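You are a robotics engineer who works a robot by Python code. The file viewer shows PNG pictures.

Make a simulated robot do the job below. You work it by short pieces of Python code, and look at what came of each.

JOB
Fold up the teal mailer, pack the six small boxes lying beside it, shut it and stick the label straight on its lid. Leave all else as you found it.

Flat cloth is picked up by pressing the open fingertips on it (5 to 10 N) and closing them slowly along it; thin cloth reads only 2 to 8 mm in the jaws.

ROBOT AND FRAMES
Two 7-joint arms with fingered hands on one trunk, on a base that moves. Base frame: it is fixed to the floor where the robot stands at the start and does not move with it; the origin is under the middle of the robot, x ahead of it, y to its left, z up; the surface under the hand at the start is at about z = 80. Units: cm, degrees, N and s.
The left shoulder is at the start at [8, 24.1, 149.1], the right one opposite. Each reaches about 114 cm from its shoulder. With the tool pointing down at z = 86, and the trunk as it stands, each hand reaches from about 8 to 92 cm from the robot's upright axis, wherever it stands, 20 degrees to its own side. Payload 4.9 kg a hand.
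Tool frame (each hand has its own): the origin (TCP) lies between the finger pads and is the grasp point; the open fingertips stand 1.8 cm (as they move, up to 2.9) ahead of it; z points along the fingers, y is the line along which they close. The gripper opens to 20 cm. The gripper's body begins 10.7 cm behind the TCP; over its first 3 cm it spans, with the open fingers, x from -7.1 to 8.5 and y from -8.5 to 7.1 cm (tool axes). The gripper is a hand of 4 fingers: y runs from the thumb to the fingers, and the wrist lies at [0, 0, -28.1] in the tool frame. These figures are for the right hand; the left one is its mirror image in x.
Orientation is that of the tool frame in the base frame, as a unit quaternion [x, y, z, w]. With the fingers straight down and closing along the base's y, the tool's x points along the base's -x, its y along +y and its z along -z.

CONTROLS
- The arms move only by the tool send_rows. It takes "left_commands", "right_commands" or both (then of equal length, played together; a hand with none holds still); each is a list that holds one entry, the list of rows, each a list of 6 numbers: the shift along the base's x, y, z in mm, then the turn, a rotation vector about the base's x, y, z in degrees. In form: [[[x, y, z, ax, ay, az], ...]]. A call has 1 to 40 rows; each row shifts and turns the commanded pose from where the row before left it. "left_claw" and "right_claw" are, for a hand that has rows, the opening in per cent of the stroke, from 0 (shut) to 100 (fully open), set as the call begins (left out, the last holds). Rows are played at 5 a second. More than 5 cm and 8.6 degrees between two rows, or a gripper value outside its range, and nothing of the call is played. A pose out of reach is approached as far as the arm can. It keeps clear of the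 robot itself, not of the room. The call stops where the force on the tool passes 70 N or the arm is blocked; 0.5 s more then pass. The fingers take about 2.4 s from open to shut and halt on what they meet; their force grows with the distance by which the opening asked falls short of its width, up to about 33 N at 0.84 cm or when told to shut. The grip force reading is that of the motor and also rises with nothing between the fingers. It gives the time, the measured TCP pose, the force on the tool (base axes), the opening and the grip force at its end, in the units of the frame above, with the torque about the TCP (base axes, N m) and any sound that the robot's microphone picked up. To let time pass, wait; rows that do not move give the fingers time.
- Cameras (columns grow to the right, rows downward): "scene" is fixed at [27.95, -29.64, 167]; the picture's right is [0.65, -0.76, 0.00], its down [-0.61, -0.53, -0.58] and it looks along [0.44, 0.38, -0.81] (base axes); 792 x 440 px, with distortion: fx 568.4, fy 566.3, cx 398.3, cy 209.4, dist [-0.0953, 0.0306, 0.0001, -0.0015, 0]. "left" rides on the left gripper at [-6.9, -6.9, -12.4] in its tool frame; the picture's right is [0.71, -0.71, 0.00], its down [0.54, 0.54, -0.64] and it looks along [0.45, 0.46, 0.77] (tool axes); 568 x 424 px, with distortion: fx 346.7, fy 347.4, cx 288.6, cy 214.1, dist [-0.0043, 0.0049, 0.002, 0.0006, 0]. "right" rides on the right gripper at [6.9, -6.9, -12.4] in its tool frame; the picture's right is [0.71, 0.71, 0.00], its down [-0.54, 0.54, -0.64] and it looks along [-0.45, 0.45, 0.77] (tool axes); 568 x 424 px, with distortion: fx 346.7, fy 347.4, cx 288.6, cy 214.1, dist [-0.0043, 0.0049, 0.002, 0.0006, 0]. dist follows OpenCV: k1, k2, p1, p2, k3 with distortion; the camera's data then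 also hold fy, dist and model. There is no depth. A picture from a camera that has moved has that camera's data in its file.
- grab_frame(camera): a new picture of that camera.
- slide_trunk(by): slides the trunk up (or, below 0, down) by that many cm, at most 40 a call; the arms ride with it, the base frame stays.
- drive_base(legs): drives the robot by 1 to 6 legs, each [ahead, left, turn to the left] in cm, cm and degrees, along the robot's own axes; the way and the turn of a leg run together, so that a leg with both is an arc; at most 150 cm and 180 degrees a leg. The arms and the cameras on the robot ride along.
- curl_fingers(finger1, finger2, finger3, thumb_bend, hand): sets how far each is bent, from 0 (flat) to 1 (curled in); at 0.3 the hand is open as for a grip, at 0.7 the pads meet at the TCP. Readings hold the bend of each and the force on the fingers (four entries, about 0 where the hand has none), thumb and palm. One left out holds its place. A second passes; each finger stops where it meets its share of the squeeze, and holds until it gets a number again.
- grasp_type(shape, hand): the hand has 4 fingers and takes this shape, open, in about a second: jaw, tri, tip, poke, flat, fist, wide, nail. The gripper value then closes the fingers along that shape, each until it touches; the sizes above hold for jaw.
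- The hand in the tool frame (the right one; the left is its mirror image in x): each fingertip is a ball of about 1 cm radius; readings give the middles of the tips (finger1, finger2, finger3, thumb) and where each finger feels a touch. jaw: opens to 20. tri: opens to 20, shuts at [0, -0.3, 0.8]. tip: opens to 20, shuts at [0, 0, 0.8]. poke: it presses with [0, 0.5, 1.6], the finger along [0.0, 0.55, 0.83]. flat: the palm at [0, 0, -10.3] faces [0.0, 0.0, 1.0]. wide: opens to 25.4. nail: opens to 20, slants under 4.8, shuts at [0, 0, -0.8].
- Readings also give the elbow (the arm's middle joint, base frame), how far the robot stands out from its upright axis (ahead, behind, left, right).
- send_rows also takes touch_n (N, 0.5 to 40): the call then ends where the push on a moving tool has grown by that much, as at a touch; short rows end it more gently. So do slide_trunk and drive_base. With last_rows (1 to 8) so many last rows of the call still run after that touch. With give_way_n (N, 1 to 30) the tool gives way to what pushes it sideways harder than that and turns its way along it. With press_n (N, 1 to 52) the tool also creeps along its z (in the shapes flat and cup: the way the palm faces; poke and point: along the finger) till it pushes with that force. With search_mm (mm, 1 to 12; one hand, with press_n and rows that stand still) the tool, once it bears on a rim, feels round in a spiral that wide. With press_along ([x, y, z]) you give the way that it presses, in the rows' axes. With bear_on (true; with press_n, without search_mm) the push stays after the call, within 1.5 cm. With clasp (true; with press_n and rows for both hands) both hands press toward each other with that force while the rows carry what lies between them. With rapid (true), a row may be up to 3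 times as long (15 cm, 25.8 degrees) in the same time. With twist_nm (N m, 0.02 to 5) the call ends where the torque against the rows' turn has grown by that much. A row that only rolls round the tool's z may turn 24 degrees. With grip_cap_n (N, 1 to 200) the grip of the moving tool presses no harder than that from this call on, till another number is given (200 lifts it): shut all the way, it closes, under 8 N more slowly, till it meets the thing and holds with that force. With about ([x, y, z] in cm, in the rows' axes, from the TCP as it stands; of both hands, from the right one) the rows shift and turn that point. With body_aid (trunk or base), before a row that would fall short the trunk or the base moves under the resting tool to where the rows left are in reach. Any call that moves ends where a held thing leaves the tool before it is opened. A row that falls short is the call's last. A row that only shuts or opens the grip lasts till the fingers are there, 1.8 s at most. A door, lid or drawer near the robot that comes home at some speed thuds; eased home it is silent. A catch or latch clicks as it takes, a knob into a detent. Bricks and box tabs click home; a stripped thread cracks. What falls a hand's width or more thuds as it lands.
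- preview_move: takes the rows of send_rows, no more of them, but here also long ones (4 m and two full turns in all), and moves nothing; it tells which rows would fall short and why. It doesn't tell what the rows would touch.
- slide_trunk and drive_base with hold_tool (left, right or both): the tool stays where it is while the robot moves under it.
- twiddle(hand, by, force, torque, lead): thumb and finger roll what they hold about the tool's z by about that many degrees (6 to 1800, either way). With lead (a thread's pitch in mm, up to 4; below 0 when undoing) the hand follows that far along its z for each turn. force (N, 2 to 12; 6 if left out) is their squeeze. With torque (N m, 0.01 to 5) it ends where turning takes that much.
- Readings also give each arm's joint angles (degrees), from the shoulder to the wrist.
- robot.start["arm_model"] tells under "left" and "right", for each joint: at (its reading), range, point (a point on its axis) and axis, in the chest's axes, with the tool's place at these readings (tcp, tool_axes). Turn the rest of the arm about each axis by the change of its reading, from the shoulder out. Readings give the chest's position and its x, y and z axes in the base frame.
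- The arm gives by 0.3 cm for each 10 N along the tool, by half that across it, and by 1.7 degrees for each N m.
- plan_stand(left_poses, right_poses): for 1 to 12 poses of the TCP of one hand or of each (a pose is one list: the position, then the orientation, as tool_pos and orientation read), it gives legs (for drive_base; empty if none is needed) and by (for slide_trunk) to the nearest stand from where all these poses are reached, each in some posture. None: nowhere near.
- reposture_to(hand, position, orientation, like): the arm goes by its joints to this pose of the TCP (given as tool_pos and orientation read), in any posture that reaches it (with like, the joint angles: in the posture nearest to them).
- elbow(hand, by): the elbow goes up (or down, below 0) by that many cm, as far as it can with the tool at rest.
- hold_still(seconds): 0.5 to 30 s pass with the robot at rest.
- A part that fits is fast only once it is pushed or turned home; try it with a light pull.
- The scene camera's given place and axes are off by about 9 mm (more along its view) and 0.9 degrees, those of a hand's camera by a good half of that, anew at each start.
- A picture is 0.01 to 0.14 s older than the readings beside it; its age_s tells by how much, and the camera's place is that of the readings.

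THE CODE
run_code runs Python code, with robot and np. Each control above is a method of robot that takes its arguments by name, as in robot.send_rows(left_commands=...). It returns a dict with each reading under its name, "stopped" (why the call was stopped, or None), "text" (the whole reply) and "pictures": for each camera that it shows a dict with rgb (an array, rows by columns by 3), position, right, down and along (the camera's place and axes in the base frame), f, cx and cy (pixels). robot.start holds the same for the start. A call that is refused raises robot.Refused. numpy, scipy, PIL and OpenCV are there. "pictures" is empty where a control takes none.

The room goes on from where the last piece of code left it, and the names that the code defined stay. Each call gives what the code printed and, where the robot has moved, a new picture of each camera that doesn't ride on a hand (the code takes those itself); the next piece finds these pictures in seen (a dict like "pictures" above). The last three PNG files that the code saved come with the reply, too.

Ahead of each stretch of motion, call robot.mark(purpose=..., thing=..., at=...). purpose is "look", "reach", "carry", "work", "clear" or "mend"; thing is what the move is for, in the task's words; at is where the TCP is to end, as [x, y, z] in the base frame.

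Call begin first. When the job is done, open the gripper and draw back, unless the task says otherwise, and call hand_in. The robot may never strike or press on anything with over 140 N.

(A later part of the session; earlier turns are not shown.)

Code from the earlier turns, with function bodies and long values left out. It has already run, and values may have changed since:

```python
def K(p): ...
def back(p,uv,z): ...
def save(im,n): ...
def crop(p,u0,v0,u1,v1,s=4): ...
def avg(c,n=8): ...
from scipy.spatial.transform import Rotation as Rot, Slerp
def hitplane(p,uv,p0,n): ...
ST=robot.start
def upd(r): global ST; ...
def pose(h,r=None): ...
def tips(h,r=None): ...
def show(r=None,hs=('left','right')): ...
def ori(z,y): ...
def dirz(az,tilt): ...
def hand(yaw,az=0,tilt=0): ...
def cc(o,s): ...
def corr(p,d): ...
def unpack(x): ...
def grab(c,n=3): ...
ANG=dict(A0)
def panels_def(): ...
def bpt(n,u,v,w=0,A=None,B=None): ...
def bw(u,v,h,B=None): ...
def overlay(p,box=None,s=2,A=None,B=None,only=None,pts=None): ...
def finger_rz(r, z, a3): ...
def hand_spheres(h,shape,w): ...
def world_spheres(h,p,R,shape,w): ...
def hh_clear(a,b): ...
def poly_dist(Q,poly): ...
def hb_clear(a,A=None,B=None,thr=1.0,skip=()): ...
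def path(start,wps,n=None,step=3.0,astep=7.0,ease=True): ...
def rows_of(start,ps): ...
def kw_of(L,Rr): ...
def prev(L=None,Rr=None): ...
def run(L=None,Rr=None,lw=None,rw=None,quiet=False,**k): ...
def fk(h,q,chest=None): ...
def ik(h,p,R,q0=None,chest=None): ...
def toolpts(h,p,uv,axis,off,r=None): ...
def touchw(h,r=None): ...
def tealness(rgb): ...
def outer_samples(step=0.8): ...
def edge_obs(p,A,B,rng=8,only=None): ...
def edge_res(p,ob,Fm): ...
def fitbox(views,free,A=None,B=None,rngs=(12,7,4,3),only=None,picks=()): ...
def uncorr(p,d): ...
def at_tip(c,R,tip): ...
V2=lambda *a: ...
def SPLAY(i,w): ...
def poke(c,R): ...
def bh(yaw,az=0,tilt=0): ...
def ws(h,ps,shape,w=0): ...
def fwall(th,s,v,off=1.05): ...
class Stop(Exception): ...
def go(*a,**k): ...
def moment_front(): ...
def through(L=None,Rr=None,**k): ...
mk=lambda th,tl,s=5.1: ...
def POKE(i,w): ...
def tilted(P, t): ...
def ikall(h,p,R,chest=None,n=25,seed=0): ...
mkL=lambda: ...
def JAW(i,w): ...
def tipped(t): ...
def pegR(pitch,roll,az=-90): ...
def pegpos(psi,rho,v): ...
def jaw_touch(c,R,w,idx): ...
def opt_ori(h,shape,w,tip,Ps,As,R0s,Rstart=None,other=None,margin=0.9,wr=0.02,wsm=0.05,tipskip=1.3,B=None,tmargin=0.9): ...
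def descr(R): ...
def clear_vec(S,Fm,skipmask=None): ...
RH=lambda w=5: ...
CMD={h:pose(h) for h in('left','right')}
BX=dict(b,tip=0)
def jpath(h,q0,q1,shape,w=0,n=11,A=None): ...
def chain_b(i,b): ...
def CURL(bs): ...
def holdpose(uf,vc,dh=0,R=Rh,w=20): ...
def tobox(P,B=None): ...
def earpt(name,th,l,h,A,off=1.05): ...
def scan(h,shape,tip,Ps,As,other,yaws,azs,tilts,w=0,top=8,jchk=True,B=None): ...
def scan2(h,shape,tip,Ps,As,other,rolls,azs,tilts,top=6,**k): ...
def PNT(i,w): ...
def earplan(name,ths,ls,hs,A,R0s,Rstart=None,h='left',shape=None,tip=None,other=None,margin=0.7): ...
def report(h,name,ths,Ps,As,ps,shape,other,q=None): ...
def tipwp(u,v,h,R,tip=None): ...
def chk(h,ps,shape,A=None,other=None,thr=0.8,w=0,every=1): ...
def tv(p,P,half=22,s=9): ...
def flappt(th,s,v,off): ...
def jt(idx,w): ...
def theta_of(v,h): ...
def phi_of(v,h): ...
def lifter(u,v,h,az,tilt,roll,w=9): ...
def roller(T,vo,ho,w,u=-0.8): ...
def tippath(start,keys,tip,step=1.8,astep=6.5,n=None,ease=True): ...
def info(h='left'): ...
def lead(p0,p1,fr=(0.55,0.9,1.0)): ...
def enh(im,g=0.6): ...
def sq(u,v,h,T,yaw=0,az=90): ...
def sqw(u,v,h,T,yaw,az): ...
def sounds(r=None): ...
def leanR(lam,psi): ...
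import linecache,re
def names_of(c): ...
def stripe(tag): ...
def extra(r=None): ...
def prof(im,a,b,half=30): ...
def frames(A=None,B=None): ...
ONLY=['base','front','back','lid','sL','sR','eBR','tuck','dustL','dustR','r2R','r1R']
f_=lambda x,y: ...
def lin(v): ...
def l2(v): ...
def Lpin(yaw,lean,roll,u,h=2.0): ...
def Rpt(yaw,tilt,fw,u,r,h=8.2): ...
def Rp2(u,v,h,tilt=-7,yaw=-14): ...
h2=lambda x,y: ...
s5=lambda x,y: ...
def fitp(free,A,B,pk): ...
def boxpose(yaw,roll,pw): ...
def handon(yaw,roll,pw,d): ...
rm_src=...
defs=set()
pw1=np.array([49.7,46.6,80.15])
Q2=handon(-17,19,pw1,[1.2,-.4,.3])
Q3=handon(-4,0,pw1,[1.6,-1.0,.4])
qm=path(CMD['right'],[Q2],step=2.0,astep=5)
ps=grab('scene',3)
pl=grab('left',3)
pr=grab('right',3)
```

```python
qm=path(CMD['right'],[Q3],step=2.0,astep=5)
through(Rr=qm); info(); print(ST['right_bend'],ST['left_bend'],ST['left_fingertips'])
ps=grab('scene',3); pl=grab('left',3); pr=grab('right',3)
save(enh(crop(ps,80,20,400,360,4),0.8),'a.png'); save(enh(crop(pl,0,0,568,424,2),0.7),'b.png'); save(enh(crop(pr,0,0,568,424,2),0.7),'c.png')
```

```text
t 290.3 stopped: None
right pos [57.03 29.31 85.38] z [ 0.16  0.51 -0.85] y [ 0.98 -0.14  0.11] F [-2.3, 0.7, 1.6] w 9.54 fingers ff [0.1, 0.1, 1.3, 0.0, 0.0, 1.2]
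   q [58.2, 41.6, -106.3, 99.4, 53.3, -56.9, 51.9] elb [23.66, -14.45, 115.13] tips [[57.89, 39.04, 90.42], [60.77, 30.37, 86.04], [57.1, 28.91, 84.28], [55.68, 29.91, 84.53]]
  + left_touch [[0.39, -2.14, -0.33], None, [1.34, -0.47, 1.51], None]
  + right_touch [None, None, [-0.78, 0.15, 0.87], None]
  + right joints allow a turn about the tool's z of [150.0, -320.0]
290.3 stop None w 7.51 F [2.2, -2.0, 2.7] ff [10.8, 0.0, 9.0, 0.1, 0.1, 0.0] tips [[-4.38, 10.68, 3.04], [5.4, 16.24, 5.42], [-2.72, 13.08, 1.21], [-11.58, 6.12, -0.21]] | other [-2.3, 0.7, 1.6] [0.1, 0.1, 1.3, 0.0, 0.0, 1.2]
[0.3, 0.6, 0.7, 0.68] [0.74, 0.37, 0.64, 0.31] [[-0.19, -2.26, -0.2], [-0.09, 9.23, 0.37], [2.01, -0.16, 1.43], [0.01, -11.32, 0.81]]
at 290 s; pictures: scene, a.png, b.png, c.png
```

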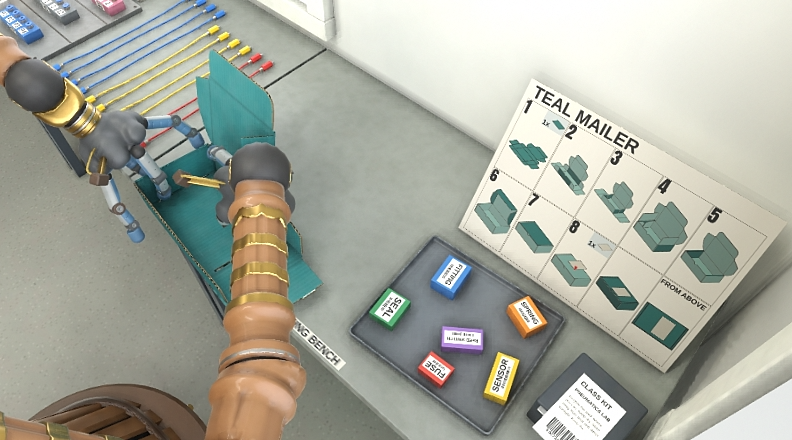

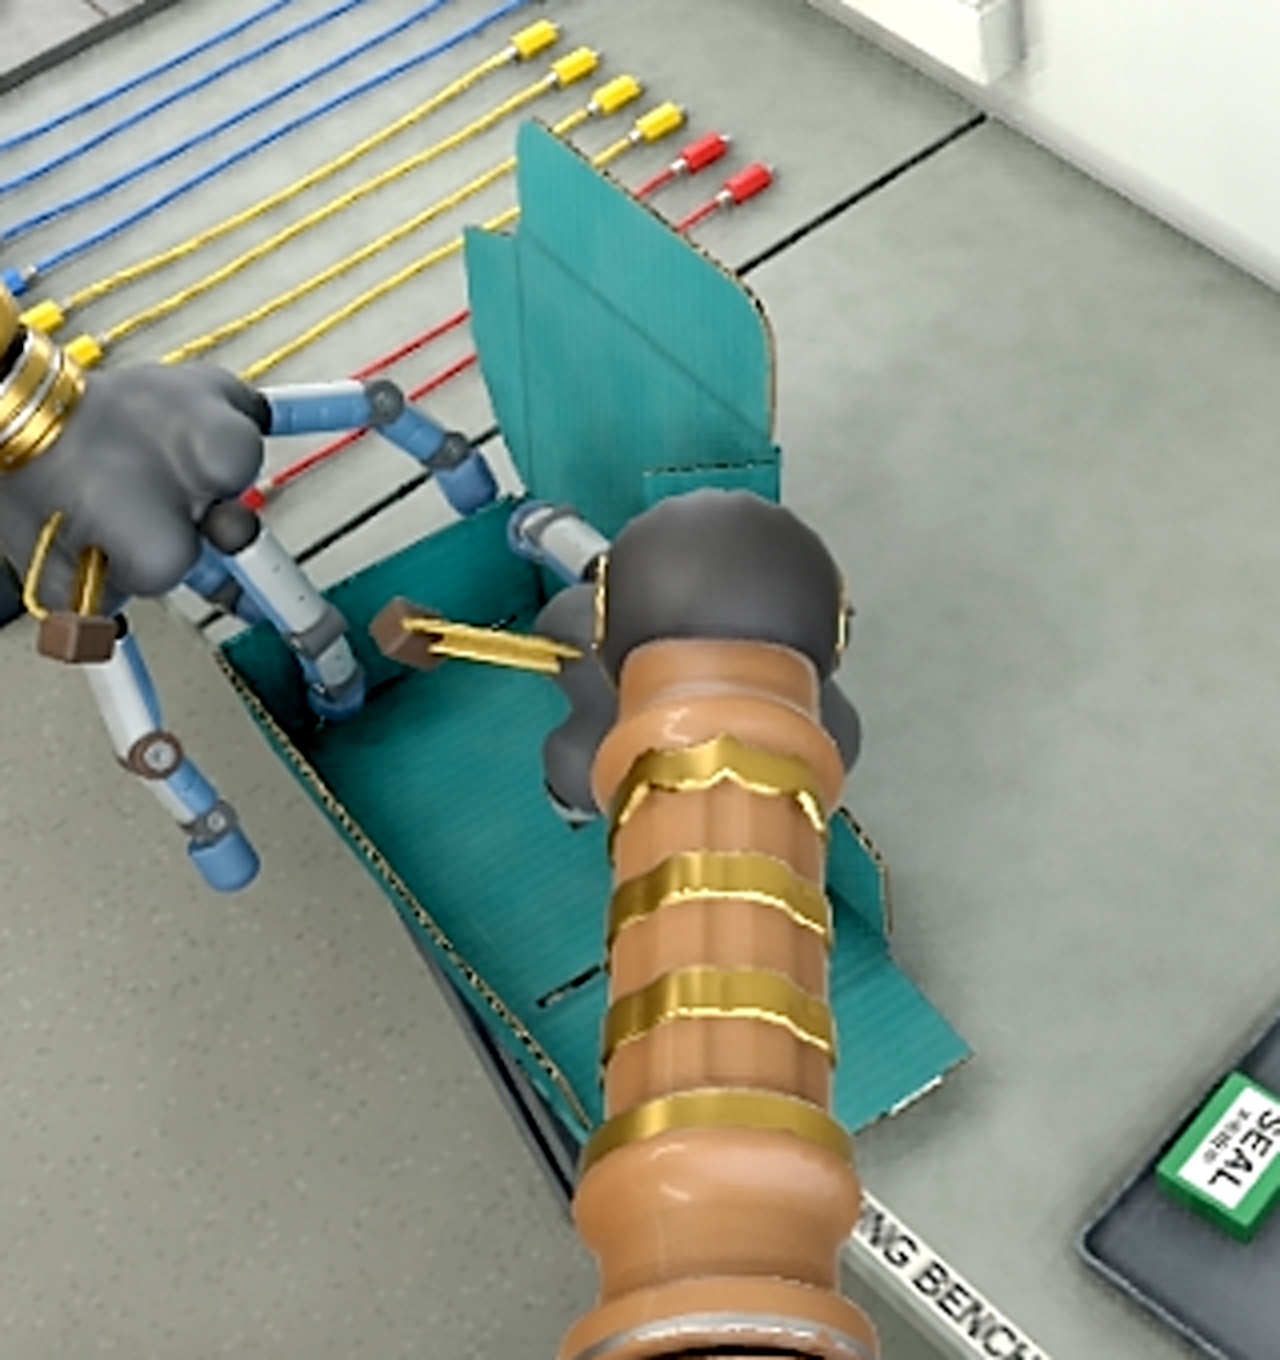

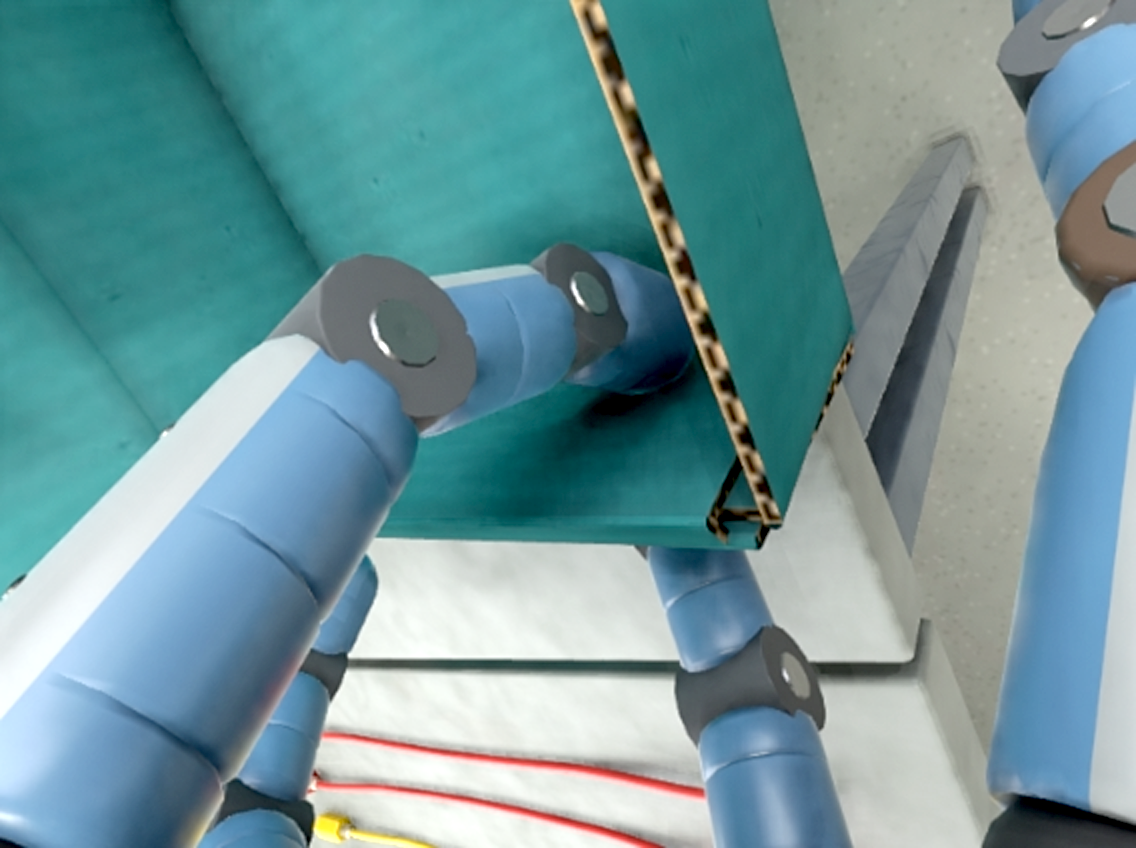

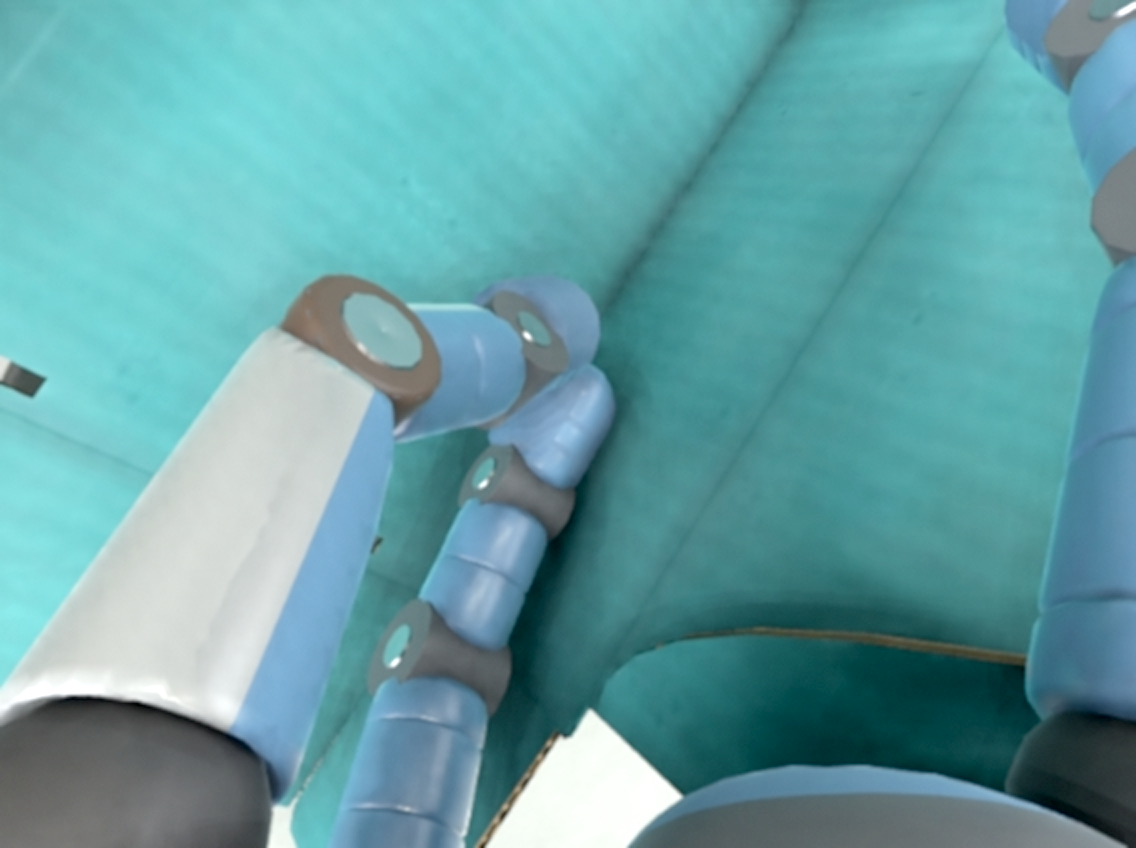

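```python
ps=grab('scene',5); pl=grab('left',6); pr=grab('right',4)
s4=lambda x,y:np.array([80+(x+.5)/4-.5,20+(y+.5)/4-.5])
pk=[(pl,'sL',(-7.5,11.5,0),h2(850,345)),(pl,'sL',(-7.5,18.1,0),h2(761,545)),(pl,'front',(-13.8,11.25,0),h2(773,520)),(ps,'r2R',(6.82,-25.1,0),s4(970,1053)),(ps,'dustR',(25.7,-16.05,0),s4(645,472)),(ps,'dustL',(25.7,16.05,0),s4(465,228)),(pr,'base',(-2.2,-10.57,.12),h2(46,379))]
A3,B3=fitp(['x','y','yaw','roll','front','back','lid','dustR','sR'],dict(ANG,front=84,back=85,lid=0,dustR=125),dict(BX,x=52,y=35,yaw=-6,roll=.5,pitch=0),pk)
A2,B2=fitbox([ps,pl,pr],['x','y','yaw','roll','back','front','lid','sR','sL','dustR'],A=A3,B=B3,only=ONLY+['eFR'],rngs=(7,4,3),picks=pk)
save(overlay(ps,(80,20,400,360),4,A2,B2),'a.png'); save(overlay(pl,None,2,A2,B2),'b.png'); save(overlay(pr,None,2,A2,B2),'c.png')
print(tobox(tips('left'),B2).round(2).tolist(),tobox(tips('right'),B2).round(2).tolist(),tobox(pose('right')[0],B2))
```

```text
{'x': np.float64(51.2), 'y': np.float64(34.71), 'yaw': np.float64(-8.84), 'roll': np.float64(6.97), 'front': np.float64(87.64), 'back': np.float64(64.08), 'lid': np.float64(21.65), 'dustR': np.float64(152.89), 'sR': np.float64(-0.99)} [-3.4 -3.6  1.1 -0.6  0.   0.9 -3.2  0.5 -0.2 -0.1  0.2  0.1  0.7 -0.9]
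{'x': (51.32, 0.04), 'y': (34.84, 0.07), 'yaw': (-7.73, 0.12), 'roll': (5.57, 0.22), 'back': (81.6, 0.8), 'front': (88.46, 0.25), 'lid': (-5.8, 1.09), 'sR': (-0.55, 0.64), 'sL': (88.36, 0.56), 'dustR': (146.61, 2.16)} [72, 13, 1] med 0.47
[[-4.34, 10.17, 3.04], [6.07, 14.46, 5.42], [-2.39, 12.34, 1.21], [-12.05, 6.55, -0.21]] [[5.94, 5.04, 10.37], [9.96, -3.15, 5.99], [6.52, -5.1, 4.23], [4.98, -4.3, 4.48]] [ 6.4  -4.71  5.33]
at 290 s; pictures: a.png, b.png, c.png
```

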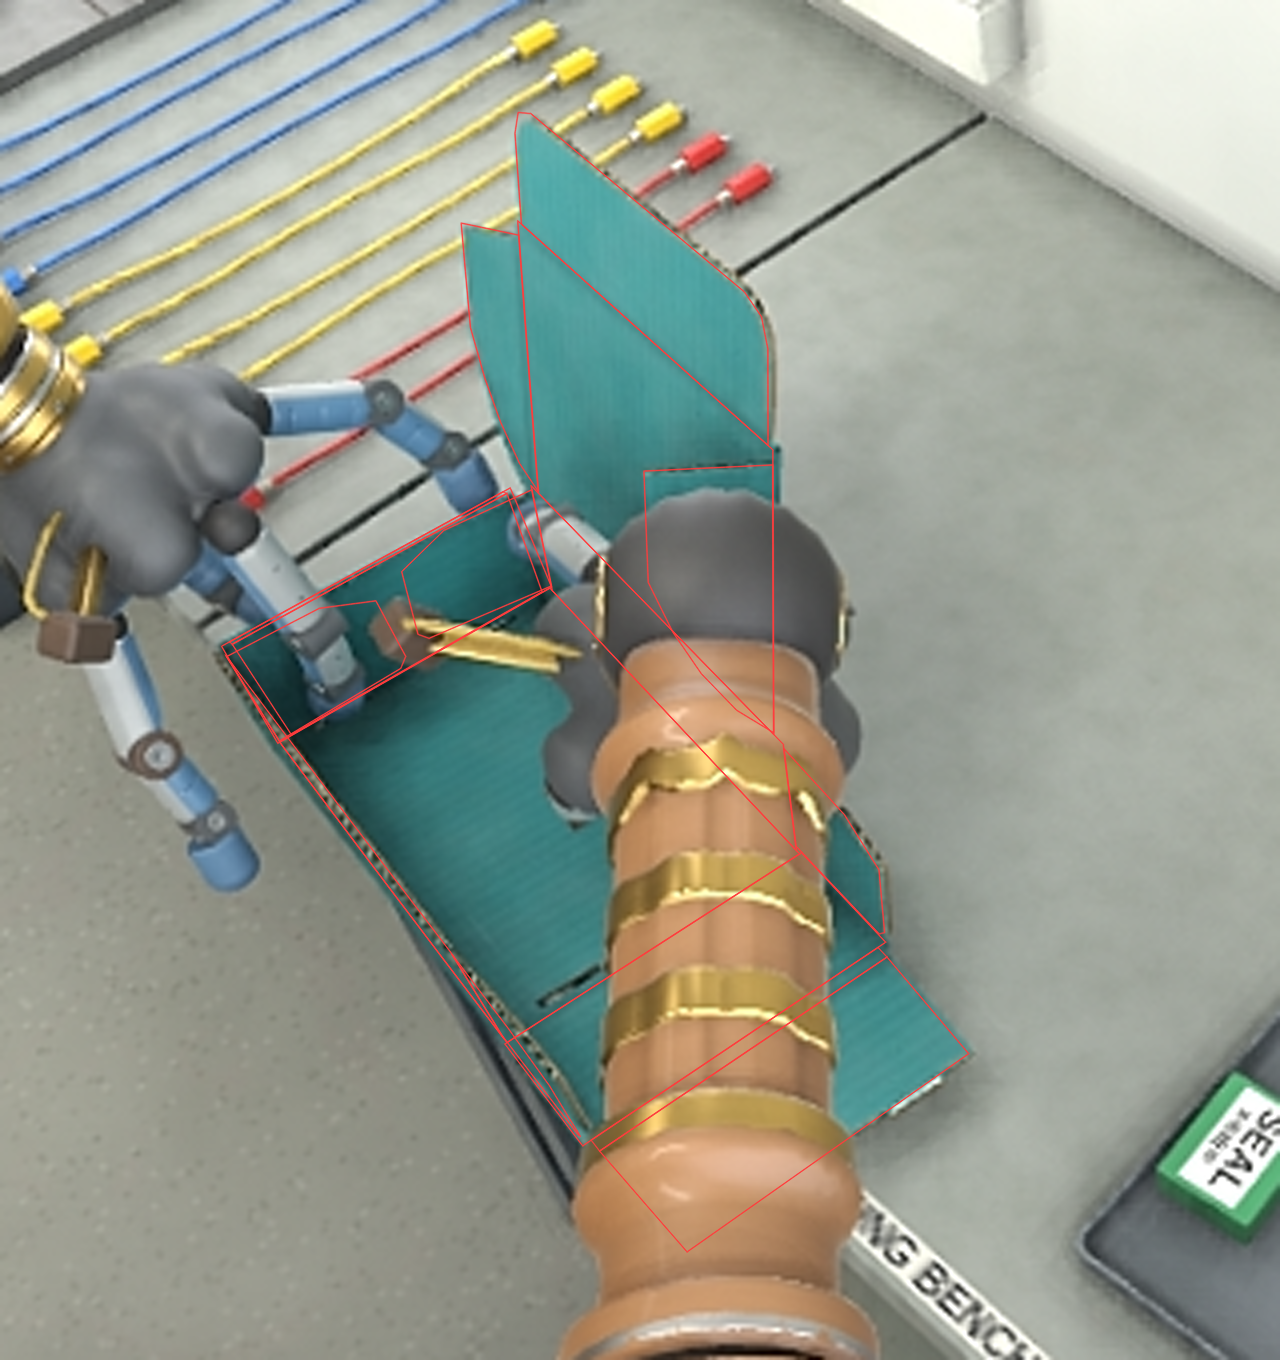

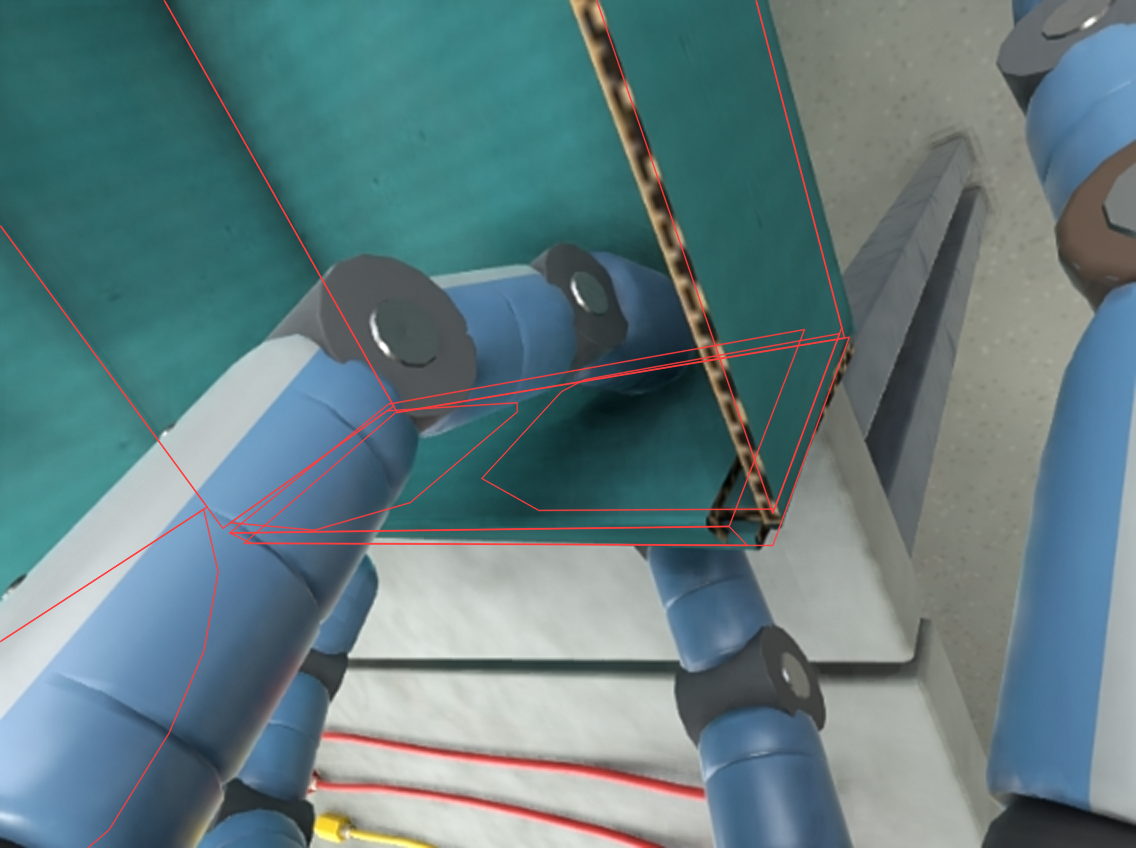

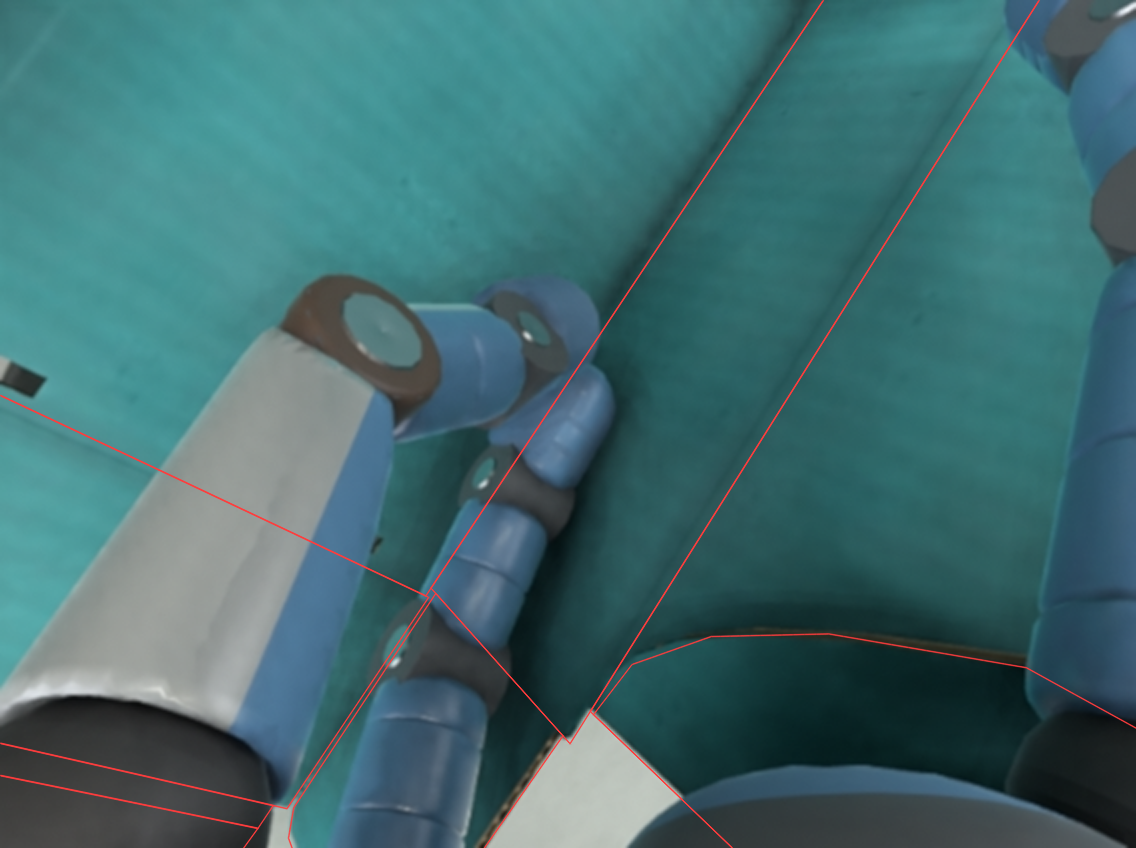

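```python
BX.update(x=B2['x'],y=B2['y'],yaw=B2['yaw'],roll=0,pitch=0); ANG.update(front=87,back=83,lid=-4,dustR=140,sR=0,eFR=0)
def Lori(yaw,lean,roll):
    a=np.radians(BX['yaw']); eu=np.array([np.cos(a),np.sin(a),0]); ev=np.array([-np.sin(a),np.cos(a),0])
    return Rot.from_rotvec(-eu*np.radians(roll))*Rot.from_rotvec(-ev*np.radians(lean))*bh(yaw)
TF3=np.array([1.9,0,1.0]); TF1=np.array([-0.7,0,.75])
for yaw,lean,roll in [(18,30,-10),(18,28,-14),(16,28,-10),(20,28,-16)]:
    P=at_tip(bw(-2.6,12.35,1.75),Lori(yaw,lean,roll),TF3)
    print(yaw,lean,roll,[tobox(P[0]+P[1].apply(t)).round(2).tolist() for t in (TF1,TF3,[0,9.23,.37],[0,-11.3,.8])],hb_clear(ws('left',P,CURL([.71,.37,.664,.29])),thr=.7,skip=('f1.2','f3.2')))
def Rp3(u,v,h,tilt=-8,yaw=73):
    a=np.radians(BX['yaw']); eu=np.array([np.cos(a),np.sin(a),0])
    return at_tip(bw(u,v,h),Rot.from_rotvec(eu*np.radians(tilt))*bh(yaw),np.array([0,11,.8]))
P=at_tip(bw(-2.6,12.35,1.5),Lori(18,28,-10),TF3); SL=ws('left',P,CURL([.71,.37,.664,.29]))
for u,tilt,yaw in [(2.3,-8,73),(2.8,-8,70),(1.5,-8,77),(2.3,-15,73),(2.3,0,73)]:
    S=ws('right',Rp3(u,10.8,7.9,tilt,yaw),CURL([.68,.3,.7,.68])); print(u,tilt,yaw,hh_clear(S,SL),hb_clear(S,A=dict(ANG,back=89,lid=-3,dustR=80),thr=1.2,skip=('f2.2',)))
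```

```text
18 30 -10 [[-2.03, 9.81, 1.93], [-2.6, 12.35, 1.75], [5.2, 12.47, 7.08], [-11.5, 7.98, -4.0]] {'eBL:f2.2': 0.18, 'sL:f2.2': -0.09, 'r1L:f2.2': -0.09, 'r2L:f2.2': 0.53}
18 28 -14 [[-2.01, 9.81, 1.73], [-2.6, 12.35, 1.75], [5.37, 12.17, 6.81], [-11.66, 8.32, -3.99]] {'eBL:f2.2': -0.12, 'sL:f2.2': -0.37, 'r1L:f2.2': -0.33, 'r2L:f2.2': 0.21}
16 28 -10 [[-2.08, 9.79, 1.86], [-2.6, 12.35, 1.75], [5.4, 12.19, 6.77], [-11.82, 8.3, -3.71]] {'eBL:f2.2': -0.12, 'sL:f2.2': -0.37, 'r1L:f2.2': -0.31, 'r2L:f2.2': 0.25}
20 28 -16 [[-1.93, 9.83, 1.69], [-2.6, 12.35, 1.75], [5.34, 12.31, 6.87], [-11.5, 8.16, -4.14]] {'eBL:f2.2': 0.04, 'sL:f2.2': -0.21, 'r1L:f2.2': -0.19, 'r2L:f2.2': 0.35}
2.3 -8 73 (np.float64(-1.58), 'f1.0', 'body') {}
2.8 -8 70 (np.float64(-1.81), 'f1.0', 'body') {}
1.5 -8 77 (np.float64(-1.65), 'f2.1', 'f2.0') {}
2.3 -15 73 (np.float64(-1.82), 'f2.1', 'f2.0') {}
2.3 0 73 (np.float64(-1.05), 'f2.1', 'f2.0') {}
at 290 s; pictures: none, as the robot has not moved
```

```python
A9=dict(ANG,back=89,lid=-3,dustR=80)
def Ltri(yaw,lean,roll,u,h):
    R=Lori(yaw,lean,roll); nv=bw(0,1,0)-bw(0,0,0); nt=R.inv().apply(nv)
    # radii that put the tips on both faces of the stack (9.9 inside, 12.4 outside)
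    r1=r3=1.25/nt[0]; p=bw(u,11.15,h)-R.apply([0,0,.8]); r2=1.25/max(nt[1],.1)
    return (p,R),(r1,r2,r3)
out=[]
for yaw in (25,35,45):
  for lean in (30,38,45):
    for roll in (-5,3,10):
        P,(r1,r2,r3)=Ltri(yaw,lean,roll,-2.8,2.0)
        bs=[.3+(11-r)/25 for r in (r1,r2,r3)]+[.29]; S=ws('left',P,CURL(bs))
        tp=[tobox(P[0]+P[1].apply(t)).round(1).tolist() for t in ([-r1,0,.8],[0,r2,.8],[r3,0,.8])]
        c=hb_clear(S,A=A9,thr=.4,skip=('f1.2','f3.2','f2.2'))
        o=[float(hh_clear(ws('right',Rp3(u,10.8,7.9,tilt,ry),CURL([.68,.3,.7,.68])),S)[0]) for u,tilt,ry in [(2.5,-8,72),(2.5,0,72),(3.5,-3,67)]]
        print(yaw,lean,roll,np.round(bs[:3],2),tp,c,o)
```

```text
25 30 -5 [0.69 0.61 0.69] [[-2.3, 9.9, 2.2], [-0.2, 12.4, 3.6], [-3.3, 12.4, 1.8]] {'sL:f2.1': 0.25} [0.11, 0.85, 0.1]
25 30 3 [0.68 0.63 0.68] [[-2.3, 9.9, 2.4], [-0.6, 12.4, 3.2], [-3.3, 12.4, 1.6]] {} [1.58, 1.82, 1.58]
25 30 10 [0.68 0.64 0.68] [[-2.3, 9.9, 2.5], [-0.8, 12.4, 2.9], [-3.3, 12.4, 1.5]] {} [2.39, 2.39, 2.94]
25 38 -5 [0.69 0.61 0.69] [[-2.4, 9.9, 2.2], [-0.4, 12.4, 4.0], [-3.2, 12.4, 1.8]] {'sL:f2.1': 0.24, 'r1L:f2.1': 0.27} [1.49, 1.52, 1.55]
25 38 3 [0.68 0.63 0.68] [[-2.3, 9.9, 2.4], [-0.8, 12.4, 3.5], [-3.3, 12.4, 1.6]] {} [2.25, 2.25, 2.3]
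25 38 10 [0.68 0.64 0.68] [[-2.3, 9.9, 2.6], [-1.1, 12.4, 3.2], [-3.3, 12.4, 1.4]] {} [2.78, 2.78, 3.17]
25 45 -5 [0.69 0.6  0.69] [[-2.4, 9.9, 2.3], [-0.6, 12.4, 4.3], [-3.2, 12.4, 1.7]] {'sL:f2.1': 0.24, 'r1L:f2.1': 0.24} [1.78, 1.78, 2.56]
25 45 3 [0.68 0.63 0.68] [[-2.4, 9.9, 2.5], [-1.0, 12.4, 3.7], [-3.2, 12.4, 1.5]] {} [2.51, 2.51, 3.01]
25 45 10 [0.68 0.65 0.68] [[-2.4, 9.9, 2.7], [-1.3, 12.4, 3.3], [-3.2, 12.4, 1.3]] {'table:f3.1': 0.4} [3.03, 3.03, 3.44]
35 30 -5 [0.68 0.65 0.68] [[-2.1, 9.9, 2.3], [-1.1, 12.4, 3.1], [-3.5, 12.4, 1.7]] {} [0.03, 0.93, 0.04]
35 30 3 [0.68 0.66 0.68] [[-2.0, 9.9, 2.5], [-1.3, 12.4, 2.8], [-3.6, 12.4, 1.5]] {} [1.68, 2.37, 1.65]
35 30 10 [0.67 0.66 0.67] [[-2.0, 9.9, 2.7], [-1.4, 12.4, 2.6], [-3.6, 12.4, 1.3]] {} [2.43, 2.6, 2.65]
35 38 -5 [0.68 0.65 0.68] [[-2.1, 9.9, 2.4], [-1.3, 12.4, 3.3], [-3.5, 12.4, 1.6]] {} [1.33, 1.91, 1.29]
35 38 3 [0.68 0.66 0.68] [[-2.1, 9.9, 2.6], [-1.5, 12.4, 3.0], [-3.5, 12.4, 1.4]] {} [2.56, 3.19, 2.34]
35 38 10 [0.67 0.66 0.67] [[-2.0, 9.9, 2.8], [-1.6, 12.4, 2.8], [-3.6, 12.4, 1.2]] {'table:f3.1': 0.31} [3.61, 3.61, 3.34]
35 45 -5 [0.68 0.64 0.68] [[-2.2, 9.9, 2.5], [-1.4, 12.4, 3.5], [-3.4, 12.4, 1.5]] {} [2.56, 2.67, 2.21]
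35 45 3 [0.68 0.66 0.68] [[-2.2, 9.9, 2.7], [-1.6, 12.4, 3.1], [-3.4, 12.4, 1.3]] {'table:f3.1': 0.39} [3.3, 3.42, 2.88]
35 45 10 [0.67 0.66 0.67] [[-2.1, 9.9, 2.9], [-1.7, 12.4, 2.9], [-3.5, 12.4, 1.1]] {'table:f3.1': -0.01} [3.83, 3.83, 3.54]
45 30 -5 [0.67 0.67 0.67] [[-1.8, 9.9, 2.5], [-1.7, 12.4, 2.8], [-3.8, 12.4, 1.5]] {} [0.22, 1.16, 0.2]
45 30 3 [0.67 0.67 0.67] [[-1.7, 9.9, 2.7], [-1.7, 12.4, 2.5], [-3.9, 12.4, 1.3]] {} [0.96, 0.89, 1.32]
45 30 10 [0.66 0.67 0.66] [[-1.6, 9.9, 2.9], [-1.8, 12.4, 2.4], [-4.0, 12.4, 1.1]] {'table:f3.1': 0.39} [0.96, 1.26, 1.18]
45 38 -5 [0.67 0.66 0.67] [[-1.9, 9.9, 2.6], [-1.8, 12.4, 2.9], [-3.7, 12.4, 1.4]] {} [1.28, 2.01, 1.28]
45 38 3 [0.67 0.67 0.67] [[-1.8, 9.9, 2.9], [-1.8, 12.4, 2.7], [-3.8, 12.4, 1.1]] {'table:f3.1': 0.33} [2.62, 2.44, 2.67]
45 38 10 [0.66 0.68 0.66] [[-1.7, 9.9, 3.1], [-1.9, 12.4, 2.5], [-3.9, 12.4, 0.9]] {'table:f3.1': -0.07} [2.49, 2.63, 2.74]
45 45 -5 [0.67 0.66 0.67] [[-2.0, 9.9, 2.7], [-1.9, 12.4, 3.1], [-3.6, 12.4, 1.3]] {'table:f3.1': 0.39} [2.46, 2.72, 2.07]
45 45 3 [0.67 0.67 0.67] [[-1.9, 9.9, 3.0], [-1.9, 12.4, 2.8], [-3.7, 12.4, 1.0]] {'table:f3.1': -0.04} [3.41, 3.53, 2.97]
45 45 10 [0.66 0.68 0.66] [[-1.8, 9.9, 3.3], [-2.0, 12.4, 2.6], [-3.8, 12.4, 0.7]] {'table:f3.1': -0.47} [3.17, 3.17, 3.86]
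at 290 s; pictures: none, as the robot has not moved
```

```python
Rl=Lori(25,36,3); PLt=(bw(-3.0,11.0,2.25)-Rl.apply([0,0,.8]),Rl)
ql=tippath(CMD['left'],[PLt],np.array([0,0,.8]),n=7)
for k,s in enumerate(ql): print(k,hb_clear(ws('left',s,CURL([.70,.37,.66,.29])),thr=.4,skip=('f1.2','f3.2')),hb_clear(ws('left',s,CURL([.70,.55,.66,.29])),thr=.3,skip=('f1.2','f3.2')))
dq=bw(-0.5,-2.2,-0.6)-bw(0,0,0)
qr=path(CMD['right'],[(CMD['right'][0]+dq,CMD['right'][1])],n=7)
prev(ql,qr)
robot.mark(purpose='mend',thing='left wall of the mailer (steady grip)',at=[float(x) for x in PLt[0]])
upd(robot.curl_fingers(finger1=0.70,hand='left')); info(); print(ST['left_bend'],ST['left_fingertips'])
through(ql,qr); info(); print(ST['left_bend'],ST['left_fingertips'])
ps=grab('scene',3); pl=grab('left',3); pr=grab('right',3)
A2,B2=fitbox([ps,pl,pr],['x','y','yaw','roll','back','front','lid','sR','sL','dustR'],A=ANG,B=dict(BX,roll=1.0),only=ONLY+['eFR'],rngs=(12,7,4,3))
save(overlay(ps,(80,20,400,360),4,A2,B2),'a.png'); save(overlay(pl,None,2,A2,B2,only=['front','sL','r1L','r2L']),'b.png')
print(tobox(tips('left'),B2).round(2).tolist(),tobox(tips('right'),B2).round(2).tolist())
```

```text
0 {} {}
1 {} {}
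2 {} {}
3 {} {}
4 {} {}
5 {} {}
6 {} {}
every row is in reach
left fingertips at the last pose, as now bent (base frame): [[47.6, 45.0, 82.3], [56.9, 49.2, 87.6], [49.7, 47.6, 81.4], [41.1, 41.9, 76.8]]
right fingertips at the last pose, as now bent (base frame): [[57.0, 36.9, 89.8], [59.9, 28.3, 85.4], [56.2, 26.8, 83.7], [54.8, 27.8, 84.0]]
291.2 stop None w 7.4 F [-0.4, 0.0, 0.7] ff [1.8, 0.0, 1.8, 0.0, 0.0, 0.1] tips [[-3.96, 8.87, 2.65], [6.08, 14.58, 5.29], [-2.51, 12.58, 1.12], [-12.13, 6.81, -0.21]] | other [-0.8, -0.3, -0.3] [0.1, 0.4, 0.0, 0.0, 0.1, 0.8]
[0.67, 0.37, 0.63, 0.31] [[-1.44, -2.54, 0.75], [-0.09, 9.23, 0.37], [2.09, -0.23, 1.38], [0.01, -11.32, 0.81]]
t 293.1 stopped: None
left pos [49.54 46.   83.11] z [ 0.58 -0.11 -0.81] y [0.78 0.35 0.51] F [1.2, 0.4, 0.5] w 7.37 fingers ff [1.5, 0.1, 0.9, 0.0, 0.0, 0.0]
   q [65.8, 54.4, -139.0, 117.5, -3.7, -63.0, 109.9] elb [21.96, 86.23, 120.82] tips [[48.07, 44.06, 81.73], [57.01, 49.11, 87.56], [49.69, 47.67, 81.3], [41.13, 41.95, 76.66]]
right pos [56.17 27.31 84.81] z [ 0.16  0.5  -0.85] y [ 0.98 -0.14  0.1 ] F [0.1, -0.4, -0.3] w 9.54 fingers ff [0.8, 0.8, 0.1, 0.1, 0.0, 0.0]
   q [61.7, 42.1, -108.4, 100.2, 54.2, -56.8, 50.3] elb [22.48, -15.98, 115.16] tips [[57.12, 37.04, 89.82], [60.03, 28.38, 85.39], [56.22, 26.83, 83.58], [54.82, 27.92, 83.97]]
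  + left_touch [[-0.32, -2.34, 0.58], None, [1.23, -0.48, 1.34], None]
  + right_touch [[5.96, 1.03, -9.9], [1.61, 2.75, 0.38], None, None]
  + left joints allow a turn about the tool's z of [310.0, -100.0]
  + right joints allow a turn about the tool's z of [150.0, -320.0]
293.1 stop None w 7.37 F [1.2, 0.4, 0.5] ff [1.5, 0.1, 0.9, 0.0, 0.0, 0.0] tips [[-4.46, 8.7, 1.68], [3.72, 14.91, 7.51], [-3.34, 12.5, 1.25], [-11.05, 5.67, -3.39]] | other [0.1, -0.4, -0.3] [0.8, 0.8, 0.1, 0.1, 0.0, 0.0]
[0.69, 0.37, 0.63, 0.31] [[-1.07, -2.54, 0.49], [-0.09, 9.23, 0.37], [2.05, -0.22, 1.36], [0.01, -11.32, 0.81]]
{'x': (51.33, 0.13), 'y': (35.01, 0.09), 'yaw': (-3.28, 0.23), 'roll': (-0.0, 0.55), 'back': (81.89, 1.12), 'front': (87.06, 100.0), 'lid': (-2.58, 1.24), 'sR': (0.62, 1.1), 'sL': (89.01, 13.28), 'dustR': (140.0, 100.0)} [72, 2, 12] med 0.3
[[-3.76, 8.85, 1.68], [4.87, 14.4, 7.51], [-2.35, 12.55, 1.25], [-10.57, 6.34, -3.39]] [[5.67, 2.36, 9.77], [9.07, -6.13, 5.34], [5.35, -7.89, 3.53], [3.89, -6.88, 3.92]]
at 293 s; pictures: scene, a.png, b.png
```

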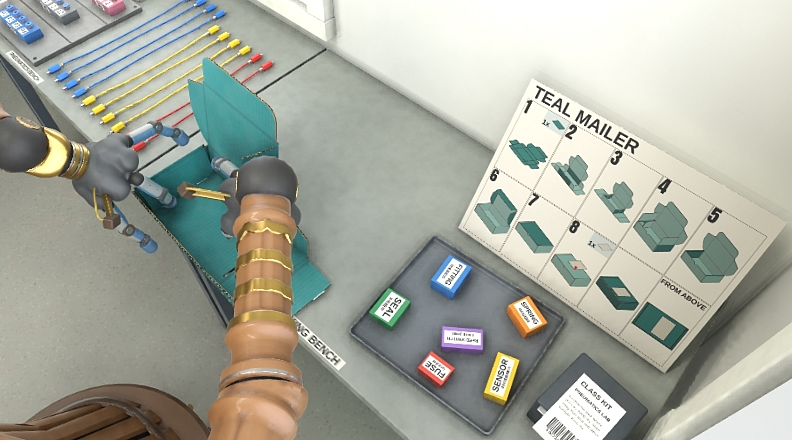

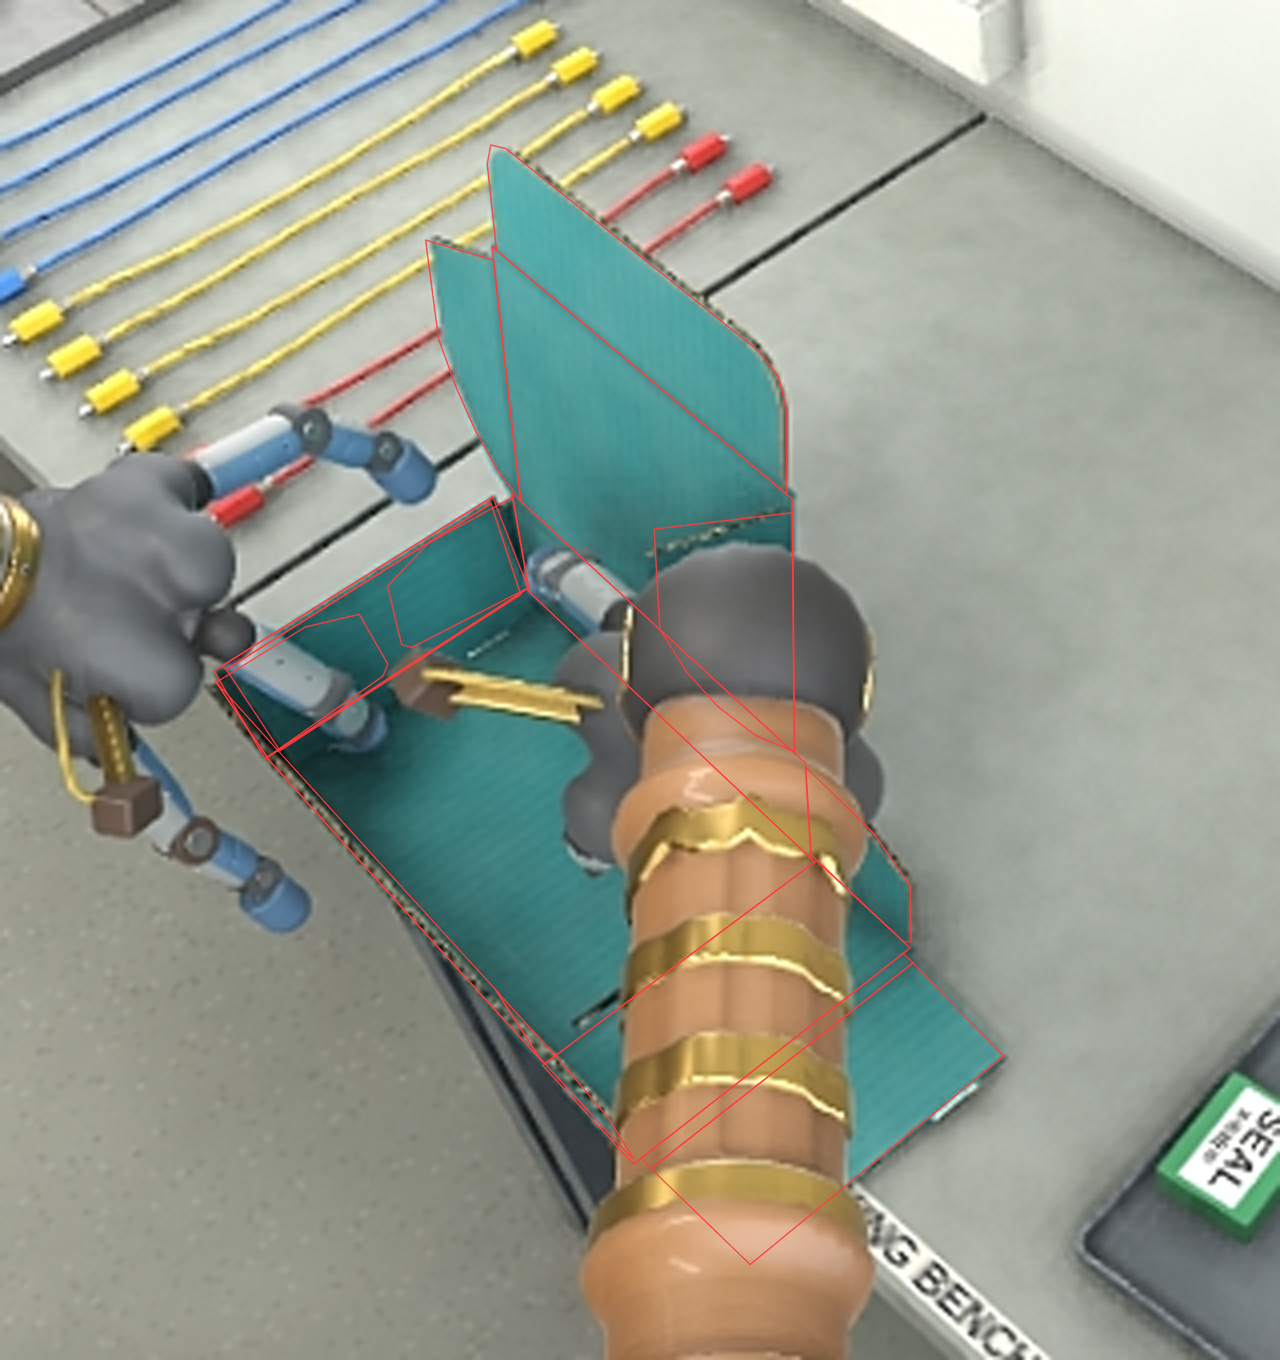

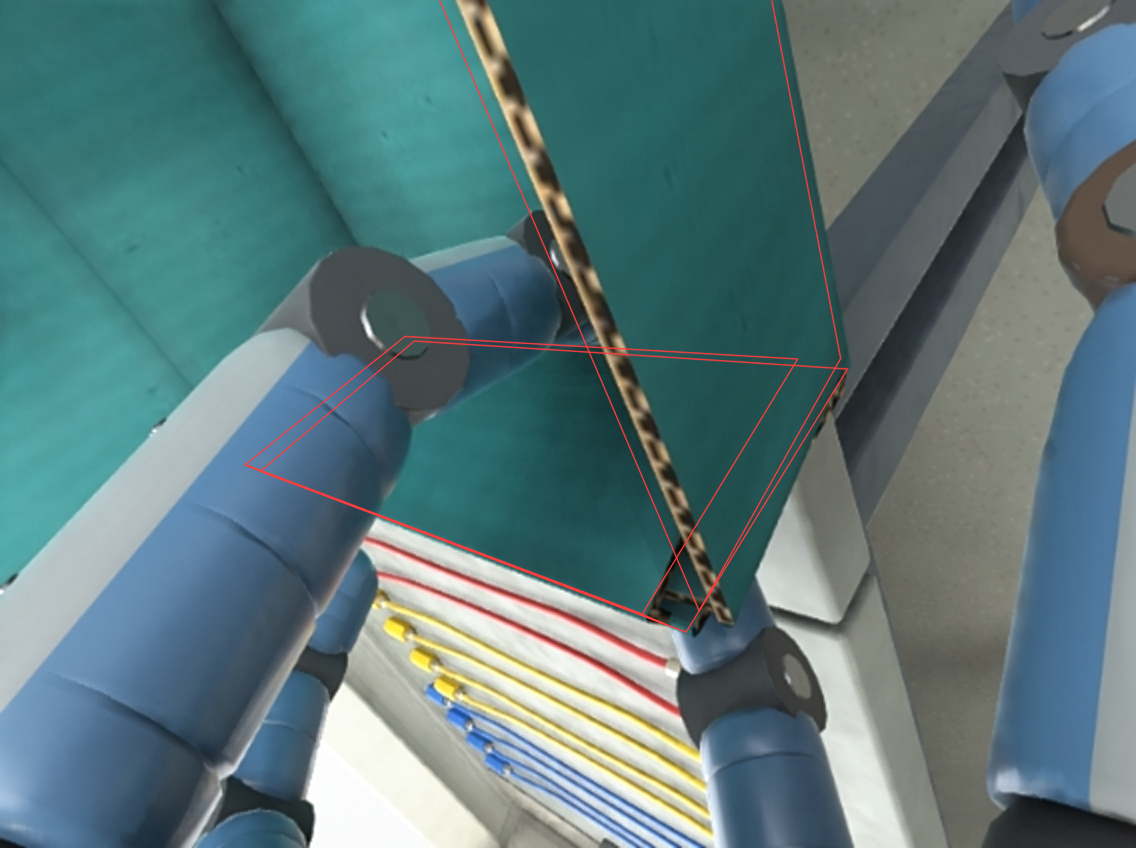

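```python
BX.update(x=B2['x'],y=B2['y'],yaw=B2['yaw'],roll=0,pitch=0)
upd(robot.curl_fingers(finger1=0.75,finger2=0.605,hand='left')); info(); print(ST['left_bend'],ST['left_fingertips'],ST['left_touch'])
ps=grab('scene',3); pl=grab('left',3); pr=grab('right',3)
save(enh(crop(pl,0,0,568,424,2),0.7),'b.png')
```

```text
294.5 stop None w 8.12 F [-0.2, 1.5, 0.1] ff [2.5, 0.1, 3.6, 0.0, 0.0, 0.0] tips [[-3.41, 9.81, 2.1], [2.62, 13.08, 5.16], [-2.21, 12.5, 1.41], [-10.59, 6.34, -3.4]] | other [1.2, -1.5, 0.3] [0.3, 0.8, 0.0, 0.0, 0.0, 0.2]
[0.73, 0.5, 0.64, 0.31] [[-0.42, -1.66, 0.28], [-0.01, 5.8, 1.06], [1.9, -0.04, 1.32], [0.01, -11.32, 0.81]] [[0.37, -1.47, 0.24], None, [1.17, -0.41, 1.37], None]
at 295 s; pictures: scene, b.png
```

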